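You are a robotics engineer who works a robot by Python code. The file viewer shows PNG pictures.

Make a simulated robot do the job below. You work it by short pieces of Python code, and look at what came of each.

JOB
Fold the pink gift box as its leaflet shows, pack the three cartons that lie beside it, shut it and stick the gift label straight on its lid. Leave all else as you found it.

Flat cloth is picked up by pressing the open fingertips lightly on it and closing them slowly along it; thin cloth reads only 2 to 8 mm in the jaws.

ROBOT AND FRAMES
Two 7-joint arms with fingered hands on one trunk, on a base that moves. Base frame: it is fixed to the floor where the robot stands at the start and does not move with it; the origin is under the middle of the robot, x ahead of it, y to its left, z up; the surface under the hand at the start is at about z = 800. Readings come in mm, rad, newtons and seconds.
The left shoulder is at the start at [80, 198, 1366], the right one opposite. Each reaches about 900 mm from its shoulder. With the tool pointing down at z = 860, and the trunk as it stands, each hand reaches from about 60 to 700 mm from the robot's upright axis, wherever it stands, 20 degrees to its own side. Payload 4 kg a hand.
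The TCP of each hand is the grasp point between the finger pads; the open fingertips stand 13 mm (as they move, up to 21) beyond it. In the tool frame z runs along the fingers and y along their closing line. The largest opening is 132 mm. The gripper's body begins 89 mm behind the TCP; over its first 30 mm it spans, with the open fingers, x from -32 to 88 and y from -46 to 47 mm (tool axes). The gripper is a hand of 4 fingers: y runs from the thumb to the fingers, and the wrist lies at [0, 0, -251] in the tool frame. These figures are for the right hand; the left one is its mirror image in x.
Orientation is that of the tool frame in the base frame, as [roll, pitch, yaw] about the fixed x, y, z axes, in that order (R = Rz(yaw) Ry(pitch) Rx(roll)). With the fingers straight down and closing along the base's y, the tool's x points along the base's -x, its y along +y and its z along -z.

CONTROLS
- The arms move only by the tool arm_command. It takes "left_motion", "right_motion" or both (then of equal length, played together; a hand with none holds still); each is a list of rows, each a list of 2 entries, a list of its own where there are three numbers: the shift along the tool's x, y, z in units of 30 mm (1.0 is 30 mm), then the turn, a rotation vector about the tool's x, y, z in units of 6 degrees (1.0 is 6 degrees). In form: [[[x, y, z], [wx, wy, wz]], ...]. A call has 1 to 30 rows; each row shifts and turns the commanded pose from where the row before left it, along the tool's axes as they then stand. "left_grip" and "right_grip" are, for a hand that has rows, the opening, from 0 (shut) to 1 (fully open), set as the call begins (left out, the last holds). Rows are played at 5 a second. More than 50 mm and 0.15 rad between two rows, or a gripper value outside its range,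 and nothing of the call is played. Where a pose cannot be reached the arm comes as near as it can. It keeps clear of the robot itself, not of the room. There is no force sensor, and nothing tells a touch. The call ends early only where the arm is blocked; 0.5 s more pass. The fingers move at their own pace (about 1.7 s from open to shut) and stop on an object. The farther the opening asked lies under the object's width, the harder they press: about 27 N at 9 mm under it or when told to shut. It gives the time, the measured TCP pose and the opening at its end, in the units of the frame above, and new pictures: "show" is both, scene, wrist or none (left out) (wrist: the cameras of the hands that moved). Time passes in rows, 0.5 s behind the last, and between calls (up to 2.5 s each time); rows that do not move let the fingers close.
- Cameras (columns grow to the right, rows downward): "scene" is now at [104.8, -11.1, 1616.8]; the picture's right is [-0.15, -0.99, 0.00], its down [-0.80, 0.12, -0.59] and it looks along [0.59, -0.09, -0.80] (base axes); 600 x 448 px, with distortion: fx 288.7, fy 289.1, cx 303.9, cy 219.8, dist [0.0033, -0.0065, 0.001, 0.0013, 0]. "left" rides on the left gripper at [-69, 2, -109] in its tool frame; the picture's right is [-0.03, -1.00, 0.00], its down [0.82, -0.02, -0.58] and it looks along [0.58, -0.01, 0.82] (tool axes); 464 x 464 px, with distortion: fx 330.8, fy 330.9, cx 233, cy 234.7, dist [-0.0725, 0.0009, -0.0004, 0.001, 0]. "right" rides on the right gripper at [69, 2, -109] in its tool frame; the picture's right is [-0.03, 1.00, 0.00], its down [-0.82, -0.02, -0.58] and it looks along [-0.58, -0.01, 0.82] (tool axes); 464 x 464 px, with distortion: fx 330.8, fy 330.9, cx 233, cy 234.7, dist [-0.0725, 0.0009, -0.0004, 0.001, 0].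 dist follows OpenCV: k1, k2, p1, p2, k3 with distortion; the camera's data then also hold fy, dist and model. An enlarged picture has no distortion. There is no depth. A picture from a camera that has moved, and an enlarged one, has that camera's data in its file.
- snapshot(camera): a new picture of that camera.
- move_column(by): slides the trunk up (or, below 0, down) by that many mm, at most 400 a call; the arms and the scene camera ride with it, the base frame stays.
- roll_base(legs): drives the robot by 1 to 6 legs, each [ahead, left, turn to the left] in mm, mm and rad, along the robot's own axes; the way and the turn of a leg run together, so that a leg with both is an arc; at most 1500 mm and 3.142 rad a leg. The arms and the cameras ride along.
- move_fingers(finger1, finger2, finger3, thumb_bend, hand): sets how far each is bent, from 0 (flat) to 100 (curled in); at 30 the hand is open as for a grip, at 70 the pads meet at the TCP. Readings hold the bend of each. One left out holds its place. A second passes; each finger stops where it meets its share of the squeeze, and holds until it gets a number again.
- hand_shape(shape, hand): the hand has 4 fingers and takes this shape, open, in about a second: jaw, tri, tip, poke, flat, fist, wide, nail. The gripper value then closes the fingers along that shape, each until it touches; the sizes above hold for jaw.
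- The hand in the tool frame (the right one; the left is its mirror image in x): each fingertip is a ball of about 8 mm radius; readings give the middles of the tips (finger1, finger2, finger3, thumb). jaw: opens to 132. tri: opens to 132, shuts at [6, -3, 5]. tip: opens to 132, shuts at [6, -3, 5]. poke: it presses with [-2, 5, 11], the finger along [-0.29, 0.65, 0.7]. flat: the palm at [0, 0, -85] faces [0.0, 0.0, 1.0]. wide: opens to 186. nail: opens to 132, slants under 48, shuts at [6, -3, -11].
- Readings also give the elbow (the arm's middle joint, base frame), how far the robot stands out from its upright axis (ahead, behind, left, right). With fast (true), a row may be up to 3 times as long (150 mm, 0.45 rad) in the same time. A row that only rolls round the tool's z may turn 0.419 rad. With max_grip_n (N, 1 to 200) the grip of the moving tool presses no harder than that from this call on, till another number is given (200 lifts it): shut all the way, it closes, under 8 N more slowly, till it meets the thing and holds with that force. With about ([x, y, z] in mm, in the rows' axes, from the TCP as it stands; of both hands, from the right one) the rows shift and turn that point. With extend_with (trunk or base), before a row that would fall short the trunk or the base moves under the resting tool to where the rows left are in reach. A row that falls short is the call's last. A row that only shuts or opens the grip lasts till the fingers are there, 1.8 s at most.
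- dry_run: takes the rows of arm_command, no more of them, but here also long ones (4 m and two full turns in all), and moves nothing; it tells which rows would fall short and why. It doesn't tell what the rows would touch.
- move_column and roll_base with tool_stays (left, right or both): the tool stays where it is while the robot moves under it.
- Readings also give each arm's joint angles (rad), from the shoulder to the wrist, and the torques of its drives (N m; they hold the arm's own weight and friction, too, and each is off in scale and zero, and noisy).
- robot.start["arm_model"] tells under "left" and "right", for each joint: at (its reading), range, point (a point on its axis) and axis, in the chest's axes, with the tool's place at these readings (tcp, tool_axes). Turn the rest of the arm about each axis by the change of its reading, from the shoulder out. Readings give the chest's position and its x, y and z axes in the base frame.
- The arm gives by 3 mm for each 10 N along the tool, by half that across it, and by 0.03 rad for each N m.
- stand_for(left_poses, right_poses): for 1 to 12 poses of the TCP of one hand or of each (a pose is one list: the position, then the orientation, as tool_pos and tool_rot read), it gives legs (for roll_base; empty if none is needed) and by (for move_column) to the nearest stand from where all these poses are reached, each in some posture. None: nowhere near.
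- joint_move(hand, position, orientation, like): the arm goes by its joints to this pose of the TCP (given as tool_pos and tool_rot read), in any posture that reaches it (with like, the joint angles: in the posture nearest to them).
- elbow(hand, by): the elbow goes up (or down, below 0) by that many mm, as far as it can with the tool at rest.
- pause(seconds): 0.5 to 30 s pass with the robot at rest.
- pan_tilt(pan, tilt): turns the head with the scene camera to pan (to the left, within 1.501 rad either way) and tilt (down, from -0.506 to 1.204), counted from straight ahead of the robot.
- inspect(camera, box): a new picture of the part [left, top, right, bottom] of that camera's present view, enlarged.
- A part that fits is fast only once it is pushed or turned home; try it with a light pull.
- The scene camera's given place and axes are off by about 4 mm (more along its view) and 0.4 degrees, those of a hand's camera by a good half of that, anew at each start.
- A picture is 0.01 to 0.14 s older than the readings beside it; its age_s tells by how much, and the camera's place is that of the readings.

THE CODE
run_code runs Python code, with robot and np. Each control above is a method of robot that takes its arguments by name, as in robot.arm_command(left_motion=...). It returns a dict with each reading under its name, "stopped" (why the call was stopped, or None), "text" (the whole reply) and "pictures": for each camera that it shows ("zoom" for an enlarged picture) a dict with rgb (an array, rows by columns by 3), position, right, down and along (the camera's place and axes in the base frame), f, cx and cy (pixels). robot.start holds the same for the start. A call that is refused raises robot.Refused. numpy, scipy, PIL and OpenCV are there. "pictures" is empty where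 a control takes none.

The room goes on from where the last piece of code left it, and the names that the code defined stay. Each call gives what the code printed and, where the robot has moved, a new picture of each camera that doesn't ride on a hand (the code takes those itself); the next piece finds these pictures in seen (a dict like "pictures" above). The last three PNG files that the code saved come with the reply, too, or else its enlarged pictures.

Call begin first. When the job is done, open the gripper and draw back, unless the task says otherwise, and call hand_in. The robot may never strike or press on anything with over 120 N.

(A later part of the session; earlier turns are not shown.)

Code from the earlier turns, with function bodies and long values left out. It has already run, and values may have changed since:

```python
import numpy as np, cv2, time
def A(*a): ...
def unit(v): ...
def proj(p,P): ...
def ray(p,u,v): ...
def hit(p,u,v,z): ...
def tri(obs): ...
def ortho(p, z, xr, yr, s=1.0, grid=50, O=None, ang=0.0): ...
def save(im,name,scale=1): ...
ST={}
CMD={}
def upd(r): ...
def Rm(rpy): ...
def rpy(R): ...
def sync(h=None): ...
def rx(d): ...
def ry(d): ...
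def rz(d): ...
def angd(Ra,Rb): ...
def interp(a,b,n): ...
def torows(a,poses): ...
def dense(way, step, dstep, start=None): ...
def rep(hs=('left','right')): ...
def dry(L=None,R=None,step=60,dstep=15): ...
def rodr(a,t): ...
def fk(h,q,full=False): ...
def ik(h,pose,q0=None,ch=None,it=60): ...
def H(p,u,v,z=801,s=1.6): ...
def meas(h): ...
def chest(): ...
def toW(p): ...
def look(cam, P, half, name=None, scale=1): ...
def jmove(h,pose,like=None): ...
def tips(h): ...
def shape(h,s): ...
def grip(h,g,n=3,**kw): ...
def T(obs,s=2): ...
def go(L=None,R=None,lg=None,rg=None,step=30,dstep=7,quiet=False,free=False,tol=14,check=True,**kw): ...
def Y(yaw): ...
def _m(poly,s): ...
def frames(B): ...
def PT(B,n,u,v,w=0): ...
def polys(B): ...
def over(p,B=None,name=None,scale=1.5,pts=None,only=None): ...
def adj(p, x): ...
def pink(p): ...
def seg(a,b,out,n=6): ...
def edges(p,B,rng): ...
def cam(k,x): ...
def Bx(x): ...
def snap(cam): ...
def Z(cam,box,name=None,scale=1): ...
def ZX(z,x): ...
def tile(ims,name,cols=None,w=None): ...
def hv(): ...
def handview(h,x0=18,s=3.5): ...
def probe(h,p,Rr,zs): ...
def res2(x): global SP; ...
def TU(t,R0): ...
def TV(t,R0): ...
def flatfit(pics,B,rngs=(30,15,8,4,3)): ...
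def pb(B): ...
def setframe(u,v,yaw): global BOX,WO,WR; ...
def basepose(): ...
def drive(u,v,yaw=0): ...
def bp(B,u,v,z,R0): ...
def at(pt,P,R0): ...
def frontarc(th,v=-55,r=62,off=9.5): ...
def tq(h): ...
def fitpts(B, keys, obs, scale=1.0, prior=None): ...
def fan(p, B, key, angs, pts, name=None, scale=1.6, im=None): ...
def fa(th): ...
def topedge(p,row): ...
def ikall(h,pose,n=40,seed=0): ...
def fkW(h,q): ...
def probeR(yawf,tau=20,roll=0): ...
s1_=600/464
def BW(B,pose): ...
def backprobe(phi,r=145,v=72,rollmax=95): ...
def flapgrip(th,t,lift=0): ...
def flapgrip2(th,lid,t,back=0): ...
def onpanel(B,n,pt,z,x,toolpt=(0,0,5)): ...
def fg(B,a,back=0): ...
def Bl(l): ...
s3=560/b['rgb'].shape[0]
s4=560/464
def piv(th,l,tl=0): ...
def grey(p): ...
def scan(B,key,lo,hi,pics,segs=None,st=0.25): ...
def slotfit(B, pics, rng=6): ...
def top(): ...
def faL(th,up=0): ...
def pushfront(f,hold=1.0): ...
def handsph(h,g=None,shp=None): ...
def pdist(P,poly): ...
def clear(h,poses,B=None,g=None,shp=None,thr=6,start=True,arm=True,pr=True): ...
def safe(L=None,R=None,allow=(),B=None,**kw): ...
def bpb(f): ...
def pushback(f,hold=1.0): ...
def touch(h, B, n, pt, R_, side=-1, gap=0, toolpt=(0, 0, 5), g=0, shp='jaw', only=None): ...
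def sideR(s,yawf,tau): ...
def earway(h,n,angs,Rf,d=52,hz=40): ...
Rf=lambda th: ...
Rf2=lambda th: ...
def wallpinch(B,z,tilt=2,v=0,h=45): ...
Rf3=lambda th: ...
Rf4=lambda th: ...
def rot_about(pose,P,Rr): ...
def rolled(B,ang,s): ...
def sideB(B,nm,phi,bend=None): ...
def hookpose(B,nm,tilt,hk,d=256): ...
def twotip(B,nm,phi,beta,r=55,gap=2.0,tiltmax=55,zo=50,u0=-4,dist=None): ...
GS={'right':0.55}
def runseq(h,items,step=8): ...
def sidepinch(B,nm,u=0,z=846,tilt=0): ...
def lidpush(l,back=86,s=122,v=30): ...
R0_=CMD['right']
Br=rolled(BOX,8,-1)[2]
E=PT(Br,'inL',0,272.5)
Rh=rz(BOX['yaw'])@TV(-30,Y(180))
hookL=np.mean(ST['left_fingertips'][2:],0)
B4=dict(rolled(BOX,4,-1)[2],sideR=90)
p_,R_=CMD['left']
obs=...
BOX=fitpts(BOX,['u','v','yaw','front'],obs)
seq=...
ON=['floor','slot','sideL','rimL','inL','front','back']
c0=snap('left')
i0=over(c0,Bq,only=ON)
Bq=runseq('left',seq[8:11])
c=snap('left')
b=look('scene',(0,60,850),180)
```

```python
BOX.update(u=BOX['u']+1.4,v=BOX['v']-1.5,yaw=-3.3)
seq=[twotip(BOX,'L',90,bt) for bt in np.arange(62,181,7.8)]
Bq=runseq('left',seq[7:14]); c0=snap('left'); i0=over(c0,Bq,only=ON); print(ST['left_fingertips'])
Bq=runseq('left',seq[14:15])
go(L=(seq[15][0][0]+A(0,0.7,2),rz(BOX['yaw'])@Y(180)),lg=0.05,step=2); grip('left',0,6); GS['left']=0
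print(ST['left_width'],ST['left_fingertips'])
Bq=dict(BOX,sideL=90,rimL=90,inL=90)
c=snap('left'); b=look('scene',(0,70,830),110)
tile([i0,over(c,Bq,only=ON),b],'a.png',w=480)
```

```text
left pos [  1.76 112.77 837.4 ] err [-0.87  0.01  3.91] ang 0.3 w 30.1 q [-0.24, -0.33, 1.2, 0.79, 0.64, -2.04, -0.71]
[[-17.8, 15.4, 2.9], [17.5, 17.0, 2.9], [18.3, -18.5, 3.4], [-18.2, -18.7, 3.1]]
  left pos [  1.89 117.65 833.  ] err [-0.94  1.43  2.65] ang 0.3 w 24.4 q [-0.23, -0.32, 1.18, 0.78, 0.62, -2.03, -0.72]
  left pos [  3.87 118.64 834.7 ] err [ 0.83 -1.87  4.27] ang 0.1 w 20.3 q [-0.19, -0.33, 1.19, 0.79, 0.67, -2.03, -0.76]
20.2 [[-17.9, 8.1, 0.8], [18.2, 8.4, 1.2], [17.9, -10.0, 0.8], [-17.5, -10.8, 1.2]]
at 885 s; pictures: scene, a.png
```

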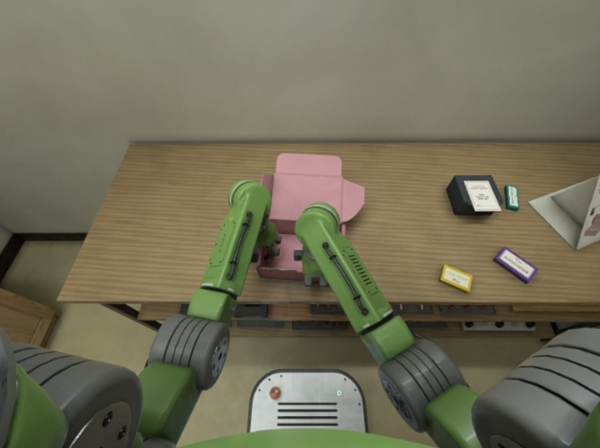

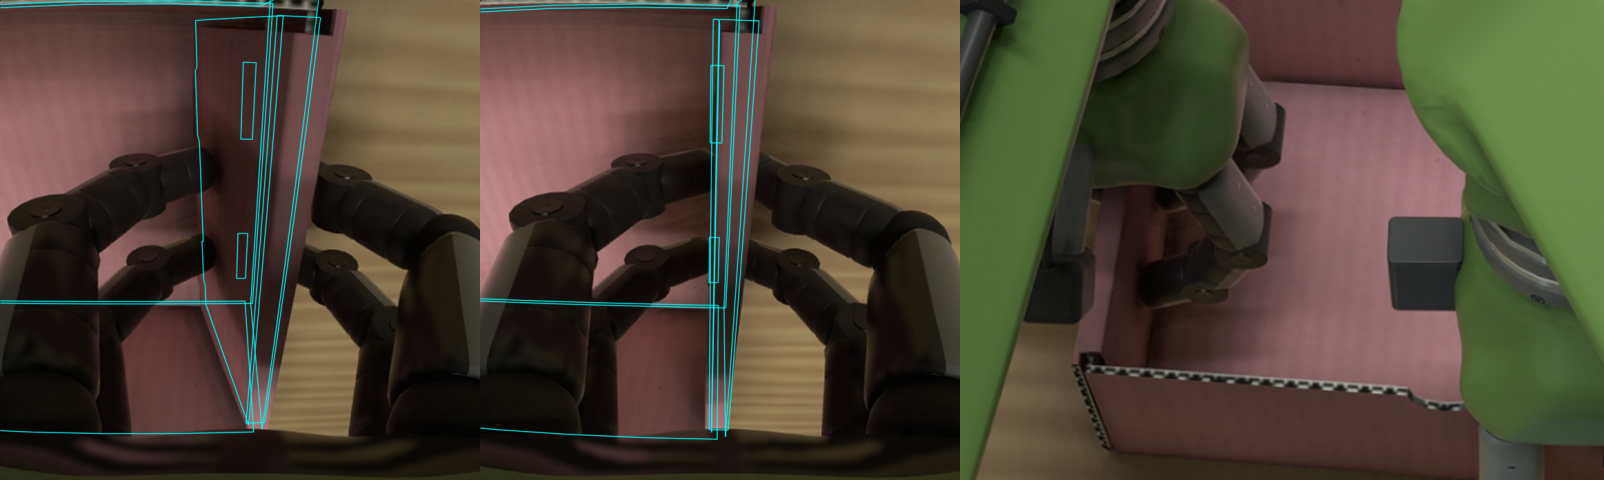

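```python
grip('left',0.2,5); grip('left',0.4,4); c=snap('left')
BOX.update(sideL=90,rimL=90,inL=90,feL=90,beL=90)
grip('right',0.3,5)
pl_,Rl_=CMD['left']; pr_,Rr_=CMD['right']
go(L=(pl_+A(0,0,100),Rl_),R=(pr_+A(0,0,100),Rr_),step=15,quiet=True)
go(L=(A(-10,290,960),Y(180)),R=(A(-10,-250,960),Y(30)),free=True,quiet=True)
b=look('scene',(10,10,850),170); save(b,'a.png',1.7); save(c,'b.png')
```

```text
at 895 s; pictures: scene, a.png, b.png
```

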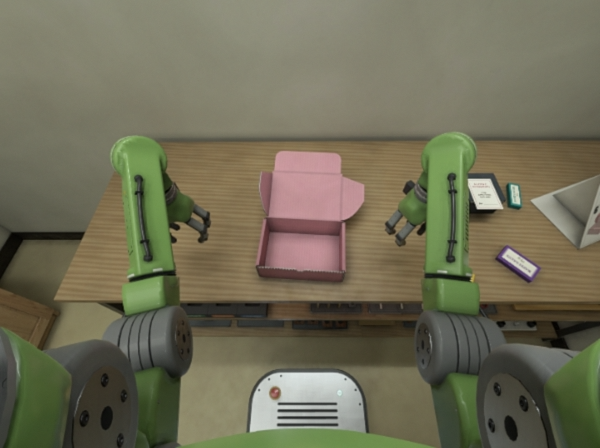

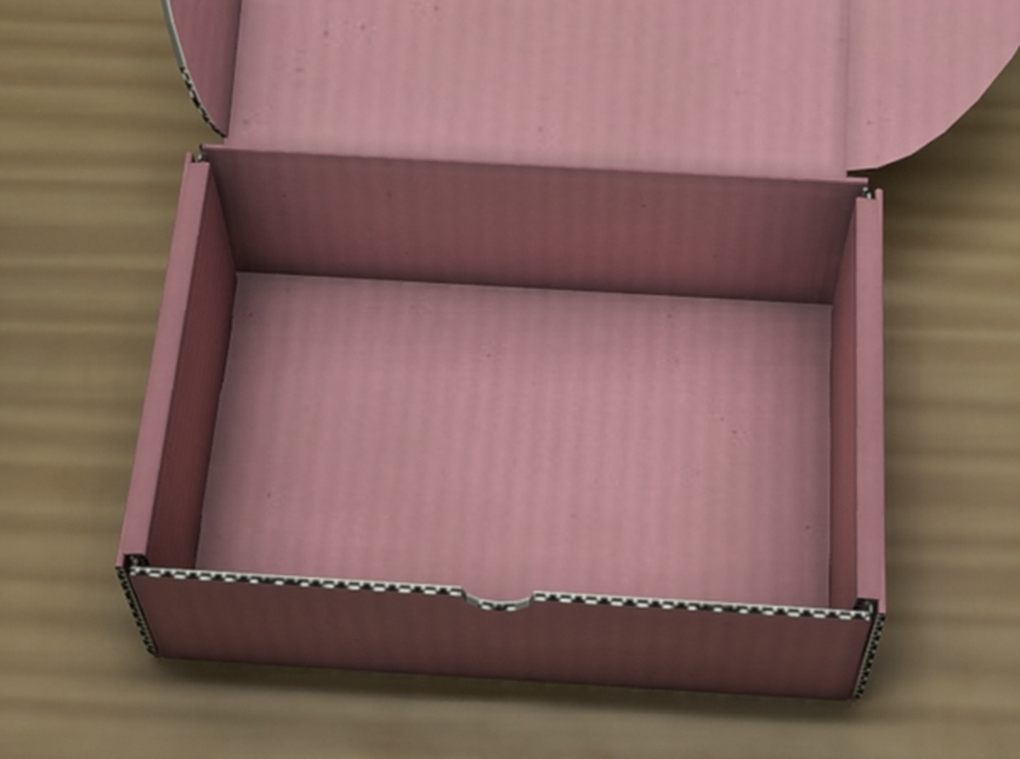

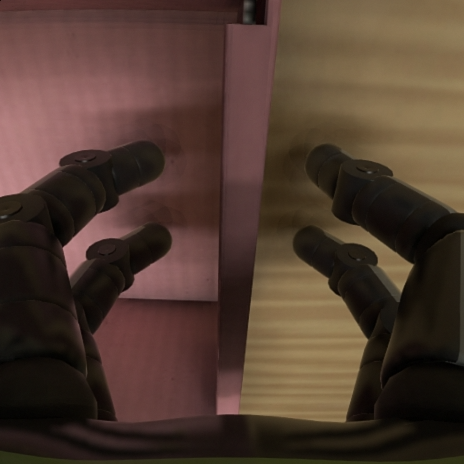

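```python
obs=[(b,'front',(-151,112.5,-1.2),(132,572)),(b,'front',(-151,-112.5,-1.2),(868,615)),(b,'back',(151,112.5,-1.2),(203,148)),(b,'back',(151,-112.5,-1.2),(866,181)),(b,'floor',(73.8,107),(237,272)),(b,'floor',(73.8,-107),(832,305)),(b,'floor',(-76,113,-2.4),(159,657)),(b,'floor',(-76,-113,-2.4),(853,699))]
BOX=fitpts(BOX,['u','v','yaw','front','back'],obs,1.7)
for P in((209,162),(147,553),(857,197),(857,598),(187,153),(118,566),(882,190),(885,612)):
    X=hit(b,(P[0]+.5)/1.7-.5,(P[1]+.5)/1.7-.5,878); print(rz(-BOX['yaw'])@(X-A(BOX['u'],BOX['v'],0)))
go(R=(A(60,-230,980),Y(0)),quiet=True)
upd(robot.pan_tilt(pan=-0.55,tilt=0.95))
z=look('scene',(20,-560,820),260); save(z,'a.png',1.5)
```

```text
{'u': 0.3, 'v': 7.8, 'yaw': -4.0, 'front': 88.0, 'back': 88.3} res [-0.5 -0.3  1.7  0.2 -0.9 -0.6  0.6  0.4  1.5 -1.5 -1.6 -2.2  2.8  2.  -3.8  1.7]
[ 71.01 108.94 878.  ]
[-71.94 108.41 878.  ]
[  70.57 -109.04  878.  ]
[ -72.97 -108.26  878.  ]
[ 74.15 116.87 878.  ]
[-76.75 116.61 878.  ]
[  73.85 -117.39  878.  ]
[ -76.97 -116.65  878.  ]
at 898 s; pictures: scene, a.png
```

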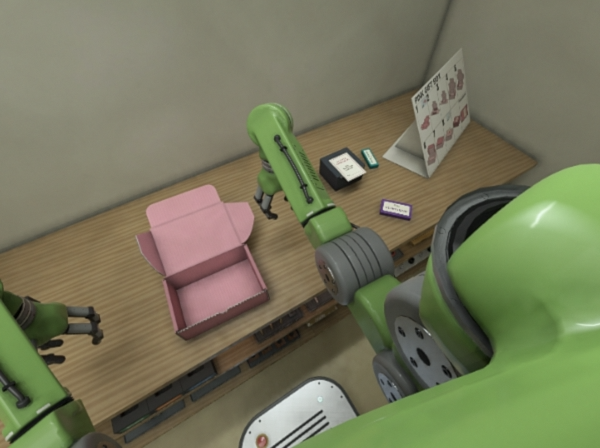

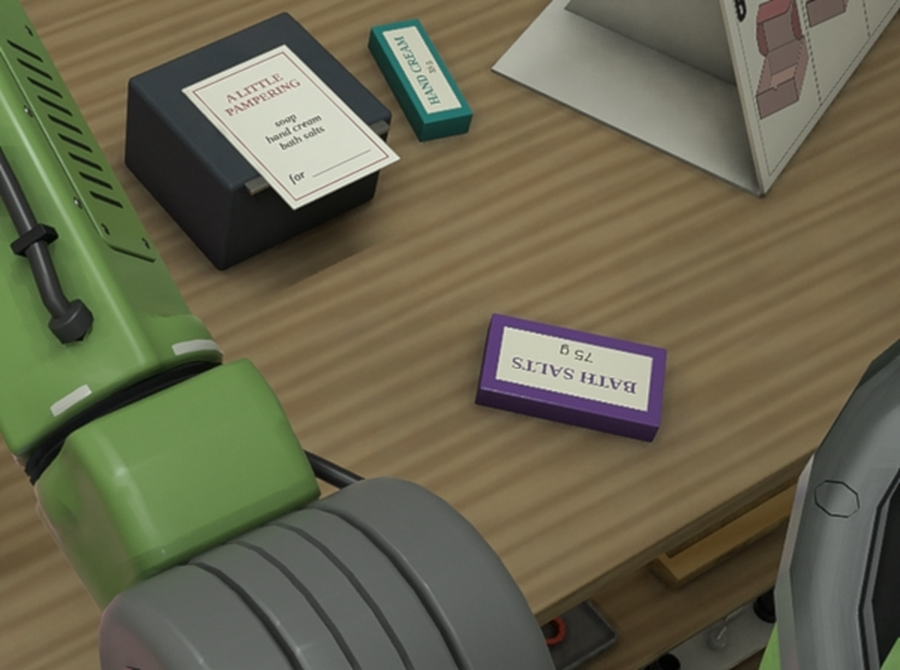

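```python
def HP(p,uv,z,s=1.5): return hit(p,(uv[0]+.5)/s-.5,(uv[1]+.5)/s-.5,z)
def height(p,topuv,botuv,s=1.5):
    Pb=HP(p,botuv,799.7,s); zs=np.arange(800,950,0.25); return zs[np.argmin([np.linalg.norm(HP(p,topuv,z_,s)[:2]-Pb[:2]) for z_ in zs])]
def rect(P):
    P=np.array(P); c=P.mean(0); e1=(P[1]-P[0]+P[2]-P[3])/2; e2=(P[3]-P[0]+P[2]-P[1])/2
    if np.linalg.norm(e1)<np.linalg.norm(e2): e1,e2=e2,e1
    return dict(c=c,L=np.linalg.norm(e1),W=np.linalg.norm(e2),ang=(np.degrees(np.arctan2(e1[1],e1[0]))+90)%180-90)
h1=(height(z,(479,388),(475,404)),height(z,(659,426),(653,441))); print(h1,rect([HP(z,q,np.mean(h1)) for q in((492,315),(666,350),(659,426),(479,388))]))
h2=(height(z,(425,123),(422,140)),height(z,(471,114),(468,132))); print(h2,rect([HP(z,q,np.mean(h2)) for q in((372,27),(415,18),(471,114),(425,123))]))
h3=(height(z,(232,186),(222,269)),height(z,(131,79),(125,160))); print(h3,rect([HP(z,q,np.mean(h3)) for q in((131,79),(287,13),(391,120),(232,186))]))
print(rect([HP(z,q,np.mean(h3)+2) for q in((182,89),(285,44),(399,158),(295,209))]))
print('leaflet',HP(z,(492,70),800),HP(z,(763,195),800))
upd(robot.pan_tilt(pan=0,tilt=1.0))
go(R=(A(-110,-420,960),Y(0)),free=True)
c=snap('right'); save(c,'a.png',1.6)
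```

```text
(np.float64(814.5), np.float64(813.75)) {'c': array([ -32.24, -606.75,  814.12]), 'L': np.float64(100.20617237155544), 'W': np.float64(56.41519729968309), 'ang': np.float64(42.881087922628694)}
(np.float64(814.5), np.float64(815.25)) {'c': array([ 210.12, -691.14,  814.88]), 'L': np.float64(95.67498227888757), 'W': np.float64(31.662046571068288), 'ang': np.float64(-17.201349881900796)}
(np.float64(872.0), np.float64(869.0)) {'c': array([ 198.62, -545.56,  870.5 ]), 'L': np.float64(114.65568689828083), 'W': np.float64(108.19797789843807), 'ang': np.float64(88.22988618851173)}
{'c': array([ 170.13, -545.95,  872.5 ]), 'L': np.float64(115.3171330067188), 'W': np.float64(76.49247017309519), 'ang': np.float64(-0.8437645556123243)}
leaflet [ 195.6  -744.52  800.  ] [  16.48 -814.13  800.  ]
  right pos [-109.77 -420.63  960.2 ] err [ 0.23 -0.63  0.2 ] ang 0.3 w 39.5 q [0.66, -0.63, 1.65, 0.96, 1.07, -2.61, -1.16]
at 902 s; pictures: scene, a.png
```

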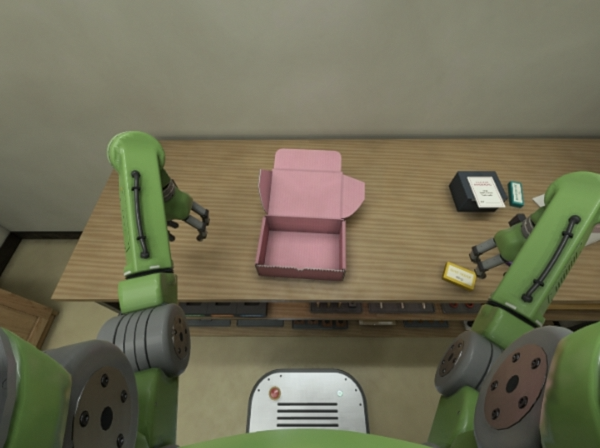

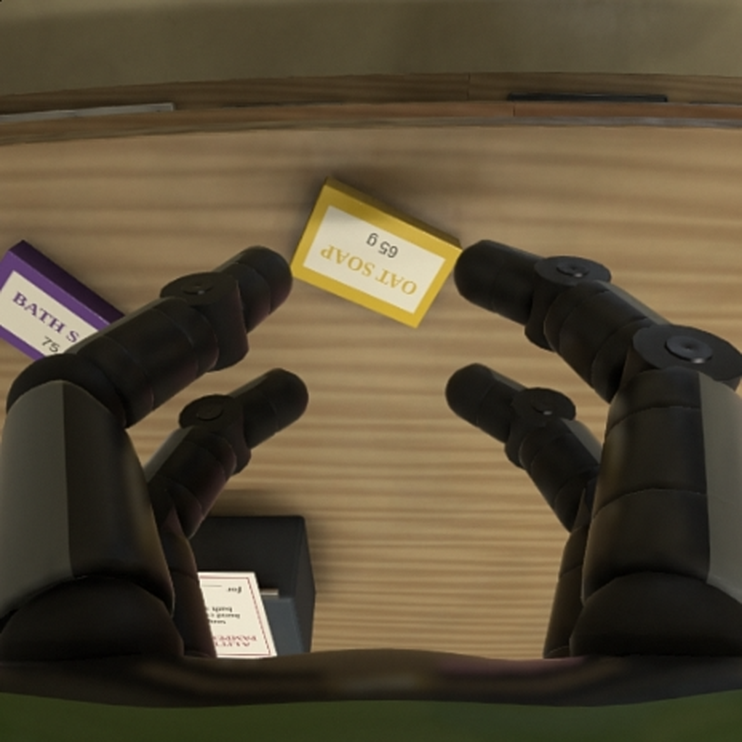

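```python
print(height(c,(326,188),(329,177),1.6),height(c,(462,251),(460,238),1.6))
so=rect([HP(c,q,818,1.6) for q in((326,188),(462,251),(416,327),(290,274))]); print(so)
yw=so['ang']
print(yw)
go(R=(A(so['c'][0],so['c'][1],890),Y(yw)),rg=0.6,free=True)
c2=snap('right'); save(c2,'a.png',1.6)
```

```text
819.75 816.75
{'c': array([ -73.31, -421.55,  818.  ]), 'L': np.float64(75.32902406989756), 'W': np.float64(49.75855206619049), 'ang': np.float64(63.174075458676924)}
63.174075458676924
  right pos [ -73.58 -421.21  890.8 ] err [-0.27  0.35  0.8 ] ang 0.1 w 77.8 q [0.61, -0.33, 1.11, 1.16, 1.01, -2.53, -2.27]
at 905 s; pictures: scene, a.png
```

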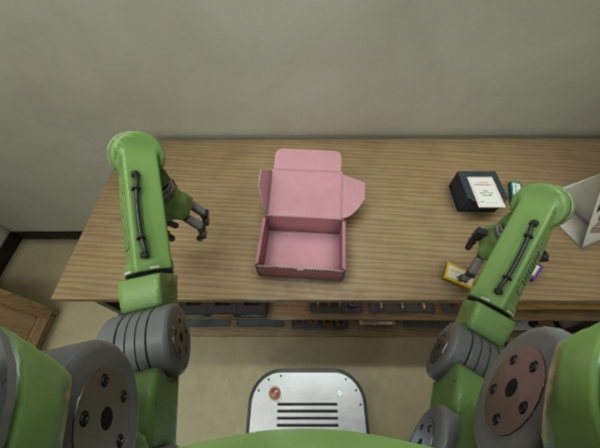

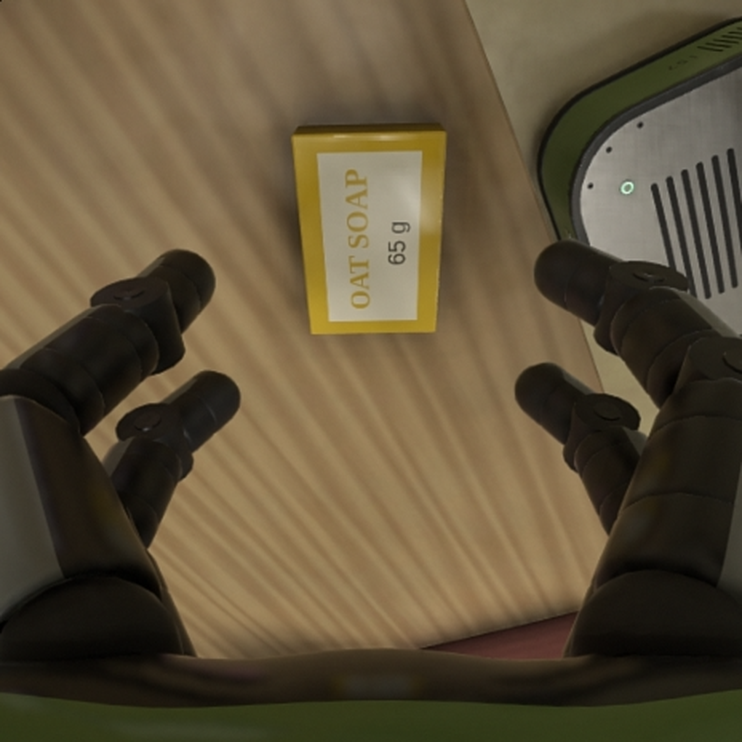

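```python
Q=[T([(c,*a),(c2,*b_)],1.6) for a,b_ in(((326,188),(446,132)),((462,251),(436,330)),((416,327),(311,333)),((290,274),(292,135)))]
print(Q); so=rect([q[0] for q in Q]); print(so)
def pick(o,yaw,g,zt=811.0):
    P=A(o['c'][0],o['c'][1],zt+5); go(R=(P+A(0,0,35),Y(yaw)),rg=g,step=20,quiet=True); go(R=(P,Y(yaw)),step=8)
    grip('right',0,10,max_grip_n=12); print('width',ST['right_width'],ST['right_fingertips']); go(R=(P+A(0,0,30),Y(yaw)),step=8,quiet=True)
    return P
P=pick(so,so['ang'],0.55)
go(R=(P+A(0,0,120),Y(so['ang'])),step=20,quiet=True)
c=snap('right'); print(ST['right_width'])
go(R=[BW(BOX,(A(5,-40,935),Y(0)))],step=20,free=True)
c2=snap('right'); tile([c,over(c2,BOX)],'a.png',w=464)
print(clear('right',[BW(BOX,(A(5,-38,819),Y(0)))],g=0.45,thr=10))
```

```text
[(array([-112.95, -444.23,  818.65]), [0.47, 0.47]), (array([ -78.72, -376.61,  818.4 ]), [0.02, 0.02]), (array([ -32.46, -399.  ,  816.11]), [0.5, 0.5]), (array([ -66.6 , -467.3 ,  813.82]), [0.32, 0.32])]
{'c': array([ -72.68, -421.78,  816.75]), 'L': np.float64(76.08040807865306), 'W': np.float64(51.70620263381728), 'ang': np.float64(63.30020261313112)}
  right pos [ -72.63 -420.62  816.9 ] err [0.06 1.16 0.9 ] ang 0.2 w 71.7 q [0.61, -0.27, 0.9, 1.13, 0.78, -2.19, -2.51]
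width 46.3 [[17.6, 32.0, 4.8], [-18.3, 30.1, 5.1], [-17.9, -31.7, 4.7], [17.3, -30.9, 4.4]]
46.3
  right pos [  3.18 -29.99 934.1 ] err [ 0.66  2.42 -0.9 ] ang 0.1 w 46.3 q [-0.4, -0.28, 1.52, 0.58, 0.83, -2.29, -0.26]
clear right {'rimR': (4.5, 'prox2', '11/12'), 'inR': (4.3, 'prox2', '11/12'), 'beR': (8.3, 'prox2', '12/12'), 'floor': (3.8, 'tip0', '12/12'), 'feR': (8.4, 'prox3', '12/12'), 'table': (6.3, 'tip0', '12/12')}
{'rimR': (4.5, 'prox2', '11/12'), 'inR': (4.3, 'prox2', '11/12'), 'beR': (8.3, 'prox2', '12/12'), 'floor': (3.8, 'tip0', '12/12'), 'feR': (8.4, 'prox3', '12/12'), 'table': (6.3, 'tip0', '12/12')}
at 917 s; pictures: scene, a.png
```

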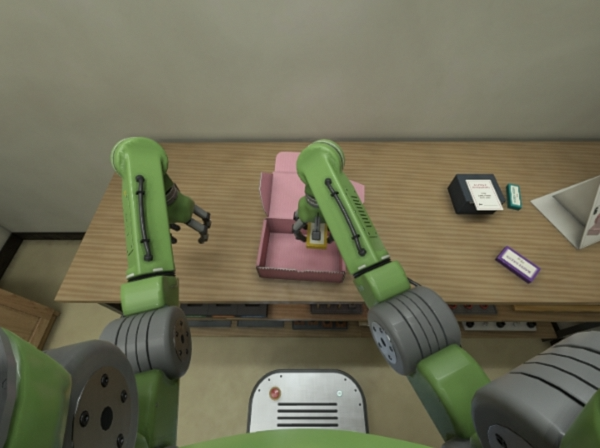

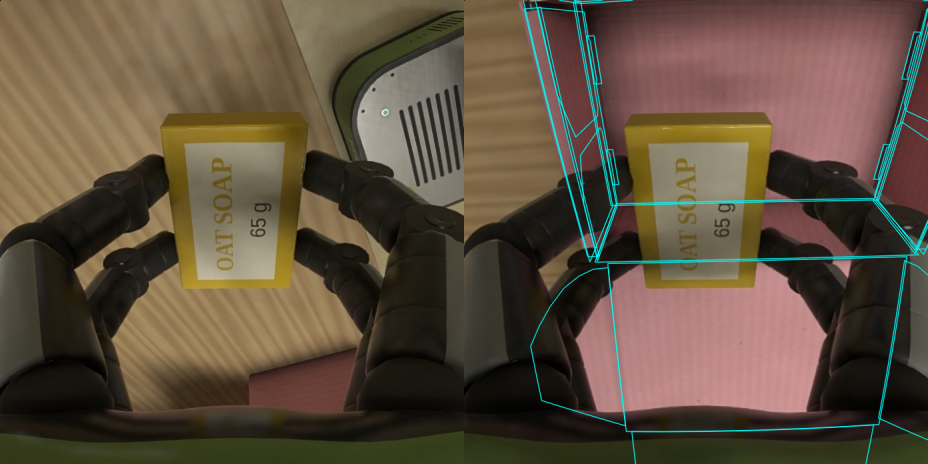

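```python
def place(u,v,g,z=819.2):
    go(R=BW(BOX,(A(u,v,850),Y(0))),step=15,quiet=True); go(R=BW(BOX,(A(u,v,z),Y(0))),step=6)
    grip('right',g,4); go(R=BW(BOX,(A(u,v,910),Y(0))),step=12,quiet=True)
place(5,-36,0.46)
grip('right',0,6,max_grip_n=200)
safe(R=[BW(BOX,(A(5,24,910),Y(90))),BW(BOX,(A(5,24,819),Y(90)))],step=15,quiet=True)
go(R=BW(BOX,(A(5,-13,819),Y(90))),step=5)
go(R=[BW(BOX,(A(5,-5,821),Y(90))),BW(BOX,(A(5,-5,930),Y(90)))],step=15,quiet=True)
go(R=[(A(-30,-300,950),Y(60)),(A(-45,-590,930),Y(43))],rg=0.6,free=True)
b=look('scene',(10,10,850),170); c=snap('right'); tile([over(b,BOX,only=['front','back','rim']),c],'a.png',w=600)
```

```text
right pos [  3.11 -29.26 820.6 ] err [ 0.32 -0.84  1.4 ] ang 0.1 w 46.3 q [-0.41, -0.22, 1.21, 0.57, 0.61, -1.9, -0.48]
  right pos [  3.23  -5.92 819.3 ] err [-1.16 -0.45  0.3 ] ang 0.2 w 0.1 q [-0.46, -0.11, 0.99, 0.73, 0.65, -1.97, -1.97]
  right pos [ -44.15 -589.21  930.9 ] err [0.85 0.79 0.9 ] ang 0.2 w 78.8 q [0.84, 0.28, 0.94, 0.58, 0.82, -2.26, -2.35]
at 942 s; pictures: scene, a.png
```

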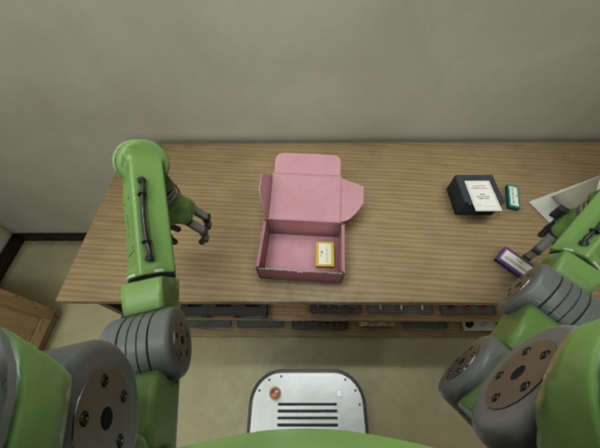

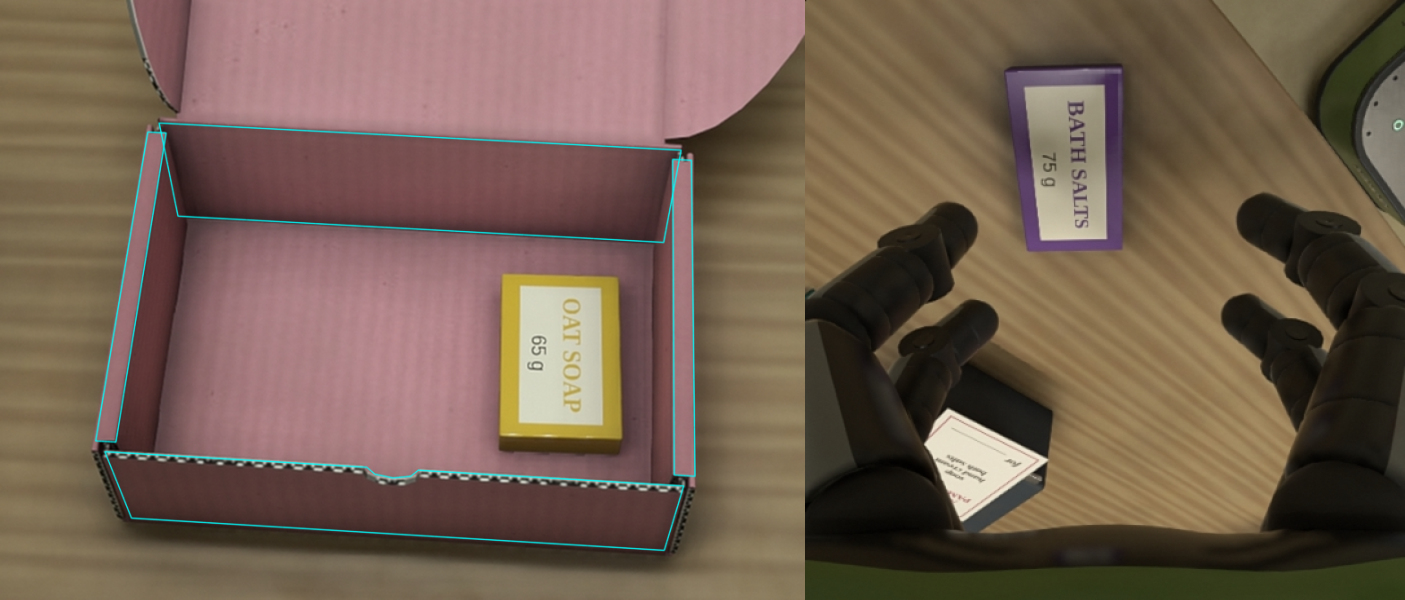

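```python
print([rz(-BOX['yaw'])@(HP(b,q,819,600/448)-A(BOX['u'],BOX['v'],0)) for q in((503,275),(619,278),(622,439),(500,436))])
sa=rect([HP(c,q,816,s1_) for q in((200,71),(317,67),(317,249),(223,250))]); print(sa)
P=pick(sa,sa['ang'],0.58)
go(R=(P+A(0,0,125),Y(sa['ang'])),step=20,quiet=True)
c=snap('right'); print(ST['right_width'])
go(R=[(A(-20,-300,945),Y(20)),BW(BOX,(A(8,34,935),Y(0)))],step=20,free=True)
c2=snap('right'); tile([c,over(c2,BOX)],'a.png',w=464)
clear('right',[BW(BOX,(A(8,34,819),Y(0)))],g=0.48,thr=10)
```

```text
[array([ 42.17, -40.04, 819.  ]), array([ 43.87, -91.61, 819.  ]), array([-33.42, -93.66, 819.  ]), array([-35.3 , -42.06, 819.  ])]
{'c': array([ -31.17, -605.42,  816.  ]), 'L': np.float64(98.60949140085029), 'W': np.float64(56.813486307242854), 'ang': np.float64(42.59228051571998)}
  right pos [ -31.84 -605.34  815.1 ] err [-0.67  0.08 -0.9 ] ang 0.2 w 77.6 q [0.84, 0.49, 0.51, 0.49, 0.56, -1.79, -2.6]
width 53.1 [[18.6, 34.1, 4.8], [-18.1, 34.1, 5.3], [-17.4, -35.2, 4.9], [17.6, -35.7, 5.7]]
53.1
  right pos [ 10.39  40.89 933.1 ] err [-0.24 -0.31 -1.9 ] ang 0.5 w 53.1 q [-0.54, -0.06, 1.4, 0.43, 0.79, -2.23, -0.17]
clear right {'rimL': (7.8, 'prox0', '11/12'), 'inL': (7.6, 'prox1', '12/12'), 'floor': (3.8, 'tip0', '12/12'), 'table': (6.3, 'tip0', '12/12')}
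at 960 s; pictures: scene, a.png
```

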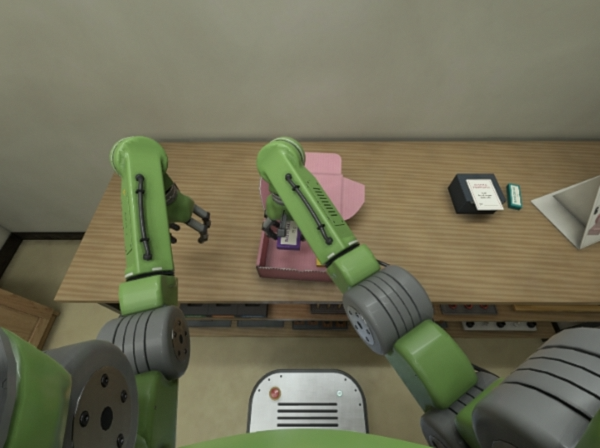

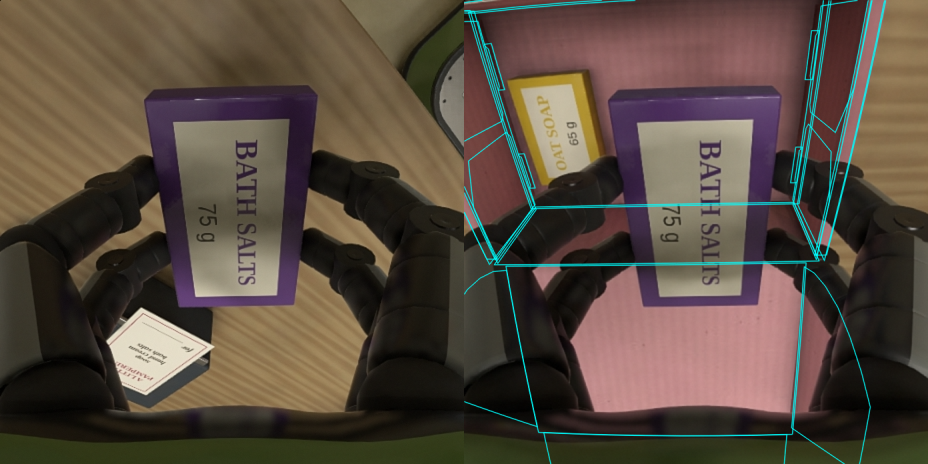

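```python
import inspect as _i
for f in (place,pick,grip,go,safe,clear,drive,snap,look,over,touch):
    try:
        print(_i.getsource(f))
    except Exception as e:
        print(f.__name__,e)
print(BOX)
rep()
p=snap('scene'); save(p['rgb'],'a.png')
```

```text
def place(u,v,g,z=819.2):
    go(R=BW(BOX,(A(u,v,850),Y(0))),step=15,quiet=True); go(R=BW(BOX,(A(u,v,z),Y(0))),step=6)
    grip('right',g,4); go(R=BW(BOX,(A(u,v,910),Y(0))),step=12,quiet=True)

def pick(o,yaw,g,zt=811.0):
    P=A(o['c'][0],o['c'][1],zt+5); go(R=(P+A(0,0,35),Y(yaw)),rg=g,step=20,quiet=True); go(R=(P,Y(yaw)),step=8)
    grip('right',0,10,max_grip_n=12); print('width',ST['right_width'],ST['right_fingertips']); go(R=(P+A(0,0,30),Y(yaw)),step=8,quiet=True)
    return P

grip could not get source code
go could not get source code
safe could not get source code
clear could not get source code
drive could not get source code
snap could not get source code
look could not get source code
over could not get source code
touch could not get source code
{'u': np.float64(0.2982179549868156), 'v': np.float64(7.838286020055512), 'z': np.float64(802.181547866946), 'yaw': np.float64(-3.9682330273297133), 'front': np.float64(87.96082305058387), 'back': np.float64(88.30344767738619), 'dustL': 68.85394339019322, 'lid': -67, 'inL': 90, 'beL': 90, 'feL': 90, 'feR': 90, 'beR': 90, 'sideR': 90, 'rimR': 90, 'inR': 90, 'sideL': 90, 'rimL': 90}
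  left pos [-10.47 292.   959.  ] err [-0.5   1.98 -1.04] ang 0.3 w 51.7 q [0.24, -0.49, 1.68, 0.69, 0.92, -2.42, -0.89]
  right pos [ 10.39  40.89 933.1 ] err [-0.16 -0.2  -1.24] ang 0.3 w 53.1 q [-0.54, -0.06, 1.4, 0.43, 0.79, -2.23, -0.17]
at 960 s; pictures: a.png
```

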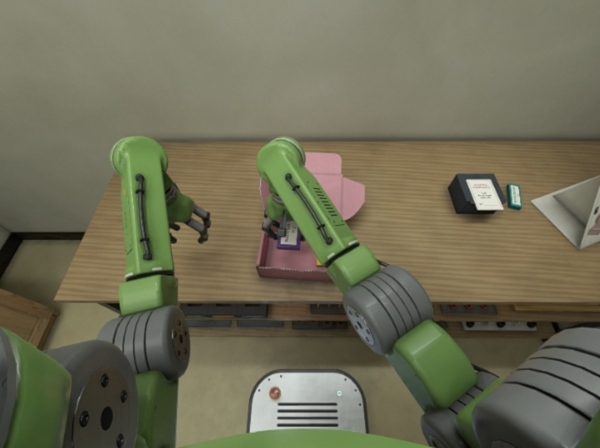

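```python
place(8,35,0.49,z=818.8)
go(R=BW(BOX,(A(-10,0,960),Y(0))),step=15,quiet=True)
grip('right',0,6,max_grip_n=200)
p=snap('right'); over(p,BOX,'a.png',1.5,only=['floor','front','back'])
q=top(); save(q,'b.png')
```

```text
right pos [ 10.13  42.4  817.  ] err [-0.57  0.19 -1.8 ] ang 0.3 w 53.1 q [-0.54, -0.01, 1.1, 0.43, 0.58, -1.83, -0.39]
at 972 s; pictures: scene, a.png, b.png
```

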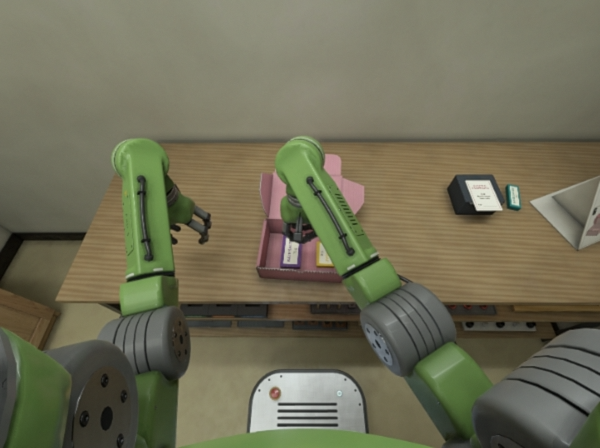

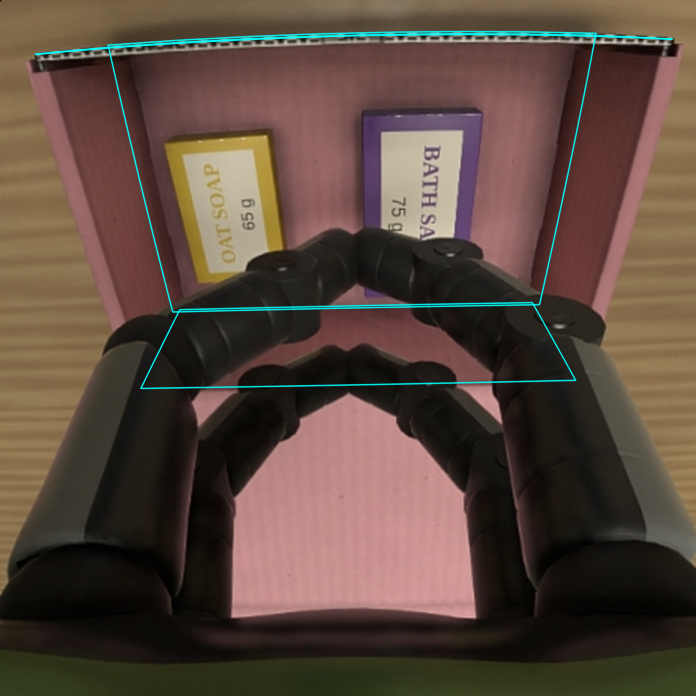

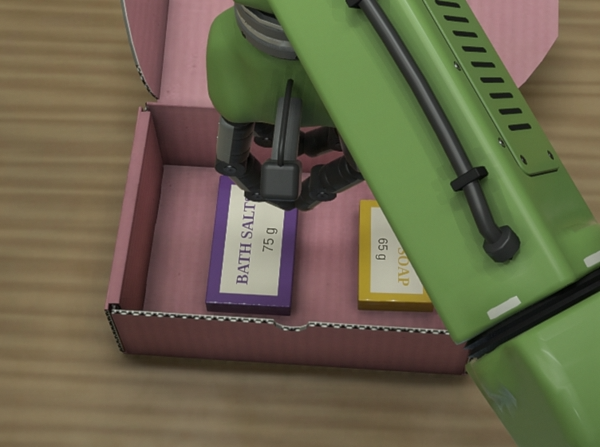

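```python
def inB(P,B=None):
    B=B or BOX; return rz(-B['yaw'])@(np.array(P)-A(B['u'],B['v'],0))
for uv in [(363,112),(483,111),(365,296)]: print('salts',inB(HP(p,uv,818.5)))
for uv in [(165,141),(272,132),(193,281)]: print('soap',inB(HP(p,uv,819)))
for uv in [(206,303),(291,307),(221,178)]: print('salts s',inB(HP(q,uv,818.5,1)))
for uv in [(358,300),(360,200)]: print('soap s',inB(HP(q,uv,819,1)))
print(BW(BOX,(A(0,0,819),Y(0)))[0])
```

```text
salts [-42.13   5.26 818.5 ]
salts [-41.89  62.51 818.5 ]
salts [ 57.8    5.88 818.5 ]
soap [-32.14 -92.15 819.  ]
soap [-34.28 -38.86 819.  ]
soap [ 45.13 -93.08 819.  ]
salts s [-43.05  61.62 818.5 ]
salts s [-42.29   3.75 818.5 ]
salts s [ 54.71  61.61 818.5 ]
soap s [-34.5  -41.34 819.  ]
soap s [ 42.71 -39.45 819.  ]
[  0.3    7.84 819.  ]
at 972 s; pictures: none, as the robot has not moved
```

```python
safe(R=[BW(BOX,(A(8,-16,900),Y(0))),BW(BOX,(A(8,-16,835),Y(0)))],step=15,quiet=True)
safe(R=BW(BOX,(A(8,-16,821.5),Y(0))),step=5)
safe(R=BW(BOX,(A(8,13,821.5),Y(0))),step=4)
go(R=[BW(BOX,(A(8,2,835),Y(0))),BW(BOX,(A(0,0,900),Y(0))),BW(BOX,(A(-10,0,960),Y(0)))],step=15,quiet=True)
p=snap('right'); over(p,BOX,'a.png',1.5,only=['floor','front','back'])
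```

```text
right pos [  7.15  -8.26 821.3 ] err [-0.02  0.42 -0.2 ] ang 0.4 w 0.0 q [-0.44, -0.15, 1.16, 0.57, 0.61, -1.91, -0.44]
  right pos [  8.84  19.03 822.1 ] err [-0.34 -1.23  0.6 ] ang 0.3 w 0.0 q [-0.5, -0.08, 1.12, 0.52, 0.61, -1.89, -0.4]
at 981 s; pictures: scene, a.png
```

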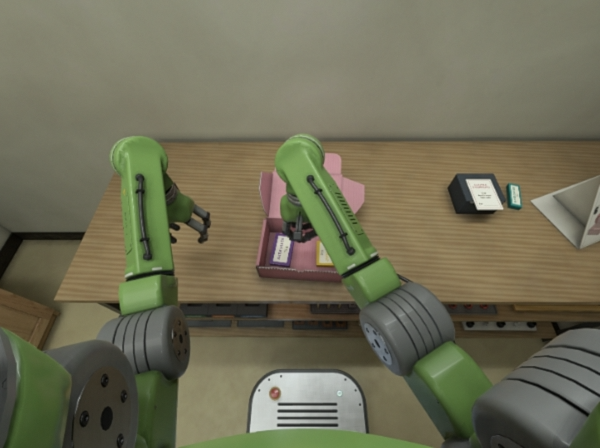

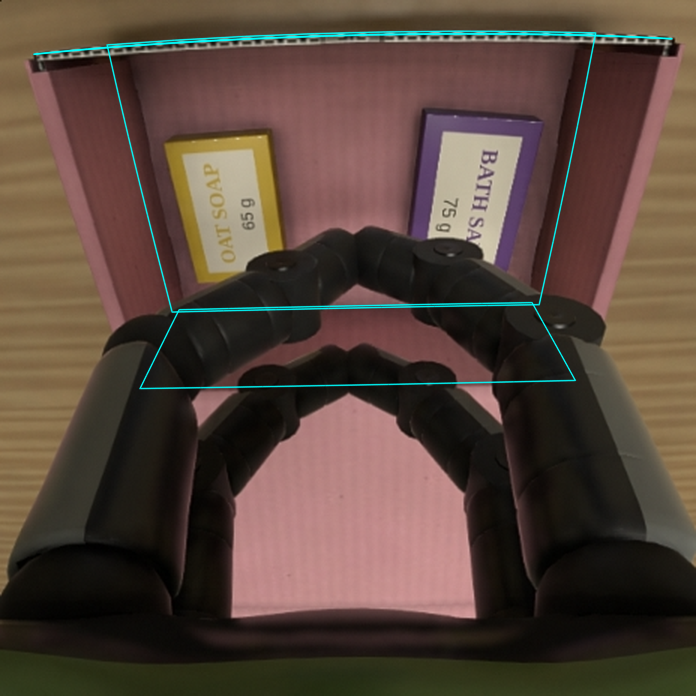

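```python
for uv in [(423,110),(543,118),(408,232),(513,268)]: print('salts',inB(HP(p,uv,818.5)))
go(L=(A(-30,290,1000),Y(180)),R=(A(-10,-60,985),Y(0)),quiet=True)
print(basepose())
drive(-472,-400); drive(-402,-400); print(basepose()); rep()
print(chest()[0])
```

```text
salts [-42.46  34.05 818.5 ]
salts [-38.62  92.38 818.5 ]
salts [ 18.88  29.54 818.5 ]
salts [ 41.36  90.36 818.5 ]
(np.float64(-471.70519812641504), np.float64(-1.791202515474377), np.float64(-0.098793984914753))
stopped None
base [-474.2 -401.4    0. ]
stopped None
base [-397.4 -397.8    0.1]
(np.float64(-397.3783821659736), np.float64(-397.7803114934647), np.float64(0.1303891331375766))
  left pos [  41.57 -110.44 1001.8 ] err [0. 0. 0.] ang 0.0 w 51.7 q [0.26, -0.55, 1.68, 0.87, 1.14, -2.69, -0.68]
  right pos [  62.16 -460.63  983.3 ] err [0. 0. 0.] ang 0.0 w 0.0 q [-0.35, -0.38, 1.56, 0.78, 1.03, -2.56, -0.19]
[-399.23 -399.9  1337.1 ]
at 989 s; pictures: scene
```

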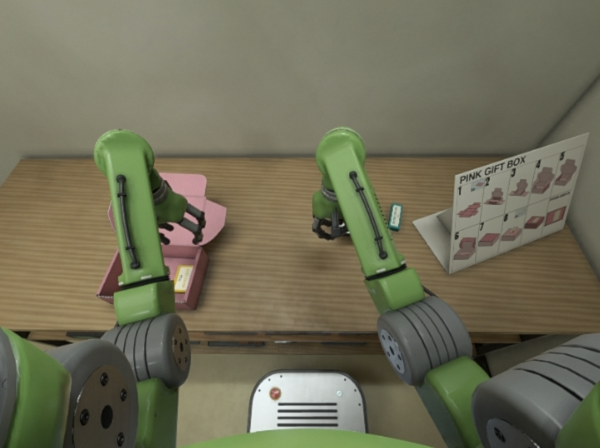

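```python
z1=Z('scene',[440,125,600,280],'a.png',1.6)
go(R=(A(110,-545,975),Y(0)),rg=1.0,quiet=True)
pa=snap('right'); save(pa,'b.png',1.5)
go(R=(A(190,-640,975),Y(-10)),quiet=True)
pb=snap('right'); save(pb,'c.png',1.5)
```

```text
at 993 s; pictures: scene, a.png, b.png, c.png
```

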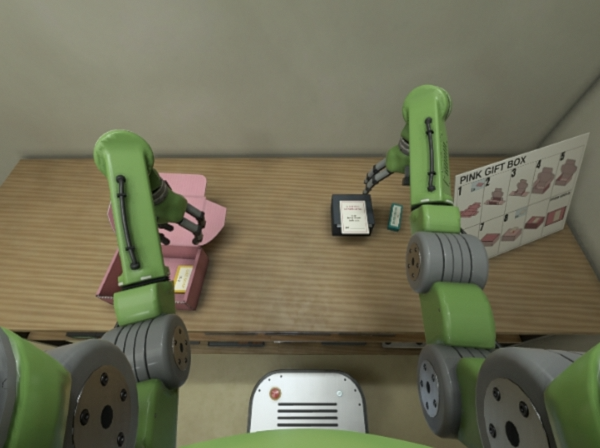

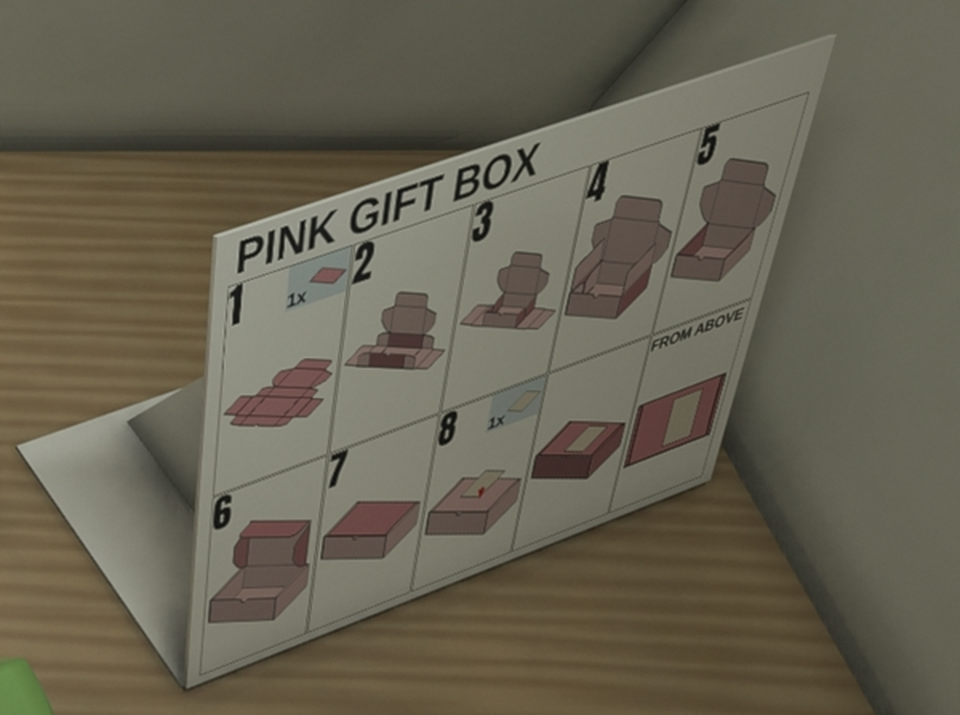

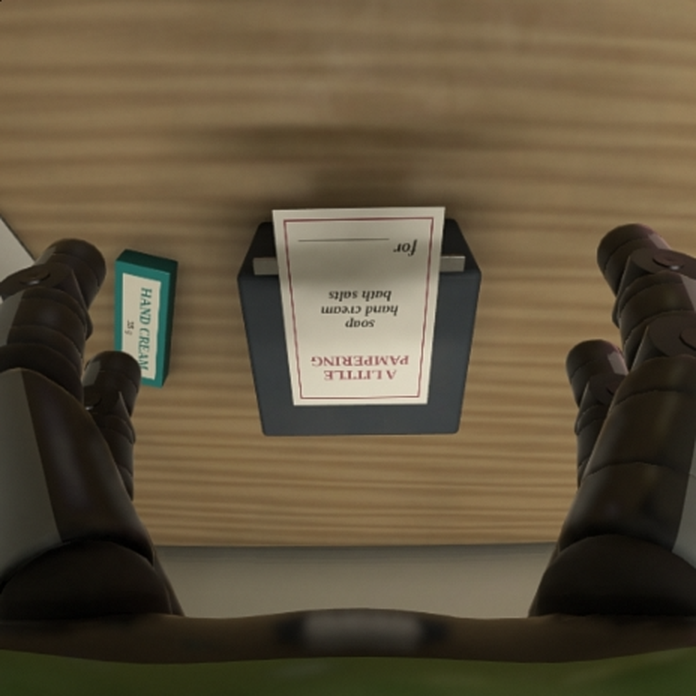

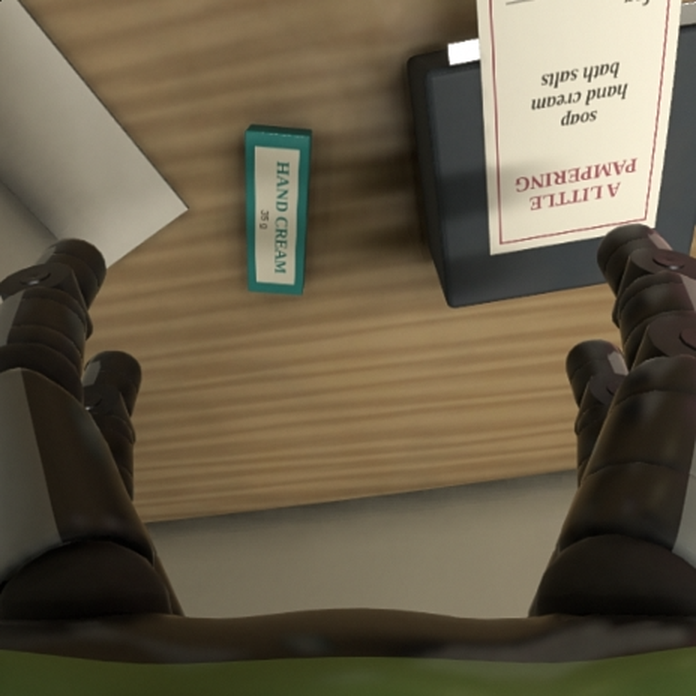

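```python
go(R=(A(150,-545,935),Y(0)),quiet=True)
pc=snap('right'); save(pc,'a.png',1.5)
print('label far right',T([(pa,294,406),(pb,491,254)],1.5))
print('cream near right',T([(pa,116,260),(pb,246,131)],1.5))
print('cream near left',T([(pa,171,272),(pb,311,135)],1.5))
print('cream far left',T([(pa,162,387),(pb,302,294)],1.5))
print('disp far right',T([(pa,263,435),(pb,449,307)],1.5))
CR=rect([HP(pb,uv,816) for uv in[(246,131),(311,135),(302,294),(247,291)]]); print(CR)
print('leaflet corner',HP(pb,(188,210),801))
go(R=(A(60,-545,935),TU(20,Y(0))),quiet=True)
pd_=snap('right'); save(pd_,'b.png',1.5)
```

```text
label far right (array([ 225.24, -580.73,  875.62]), [0.55, 0.55])
cream near right (array([ 159.23, -690.41,  814.3 ]), [0.53, 0.53])
cream near left (array([ 168.21, -657.44,  815.04]), [0.45, 0.45])
cream far left (array([ 260.06, -686.27,  813.42]), [0.48, 0.48])
disp far right (array([ 252.21, -602.51,  871.7 ]), [0.26, 0.26])
{'c': array([ 208.47, -688.33,  816.  ]), 'L': np.float64(95.05586013336293), 'W': np.float64(34.222520613664614), 'ang': np.float64(-17.52079462938505)}
leaflet corner [ 196.39 -742.07  801.  ]
at 995 s; pictures: scene, a.png, b.png
```

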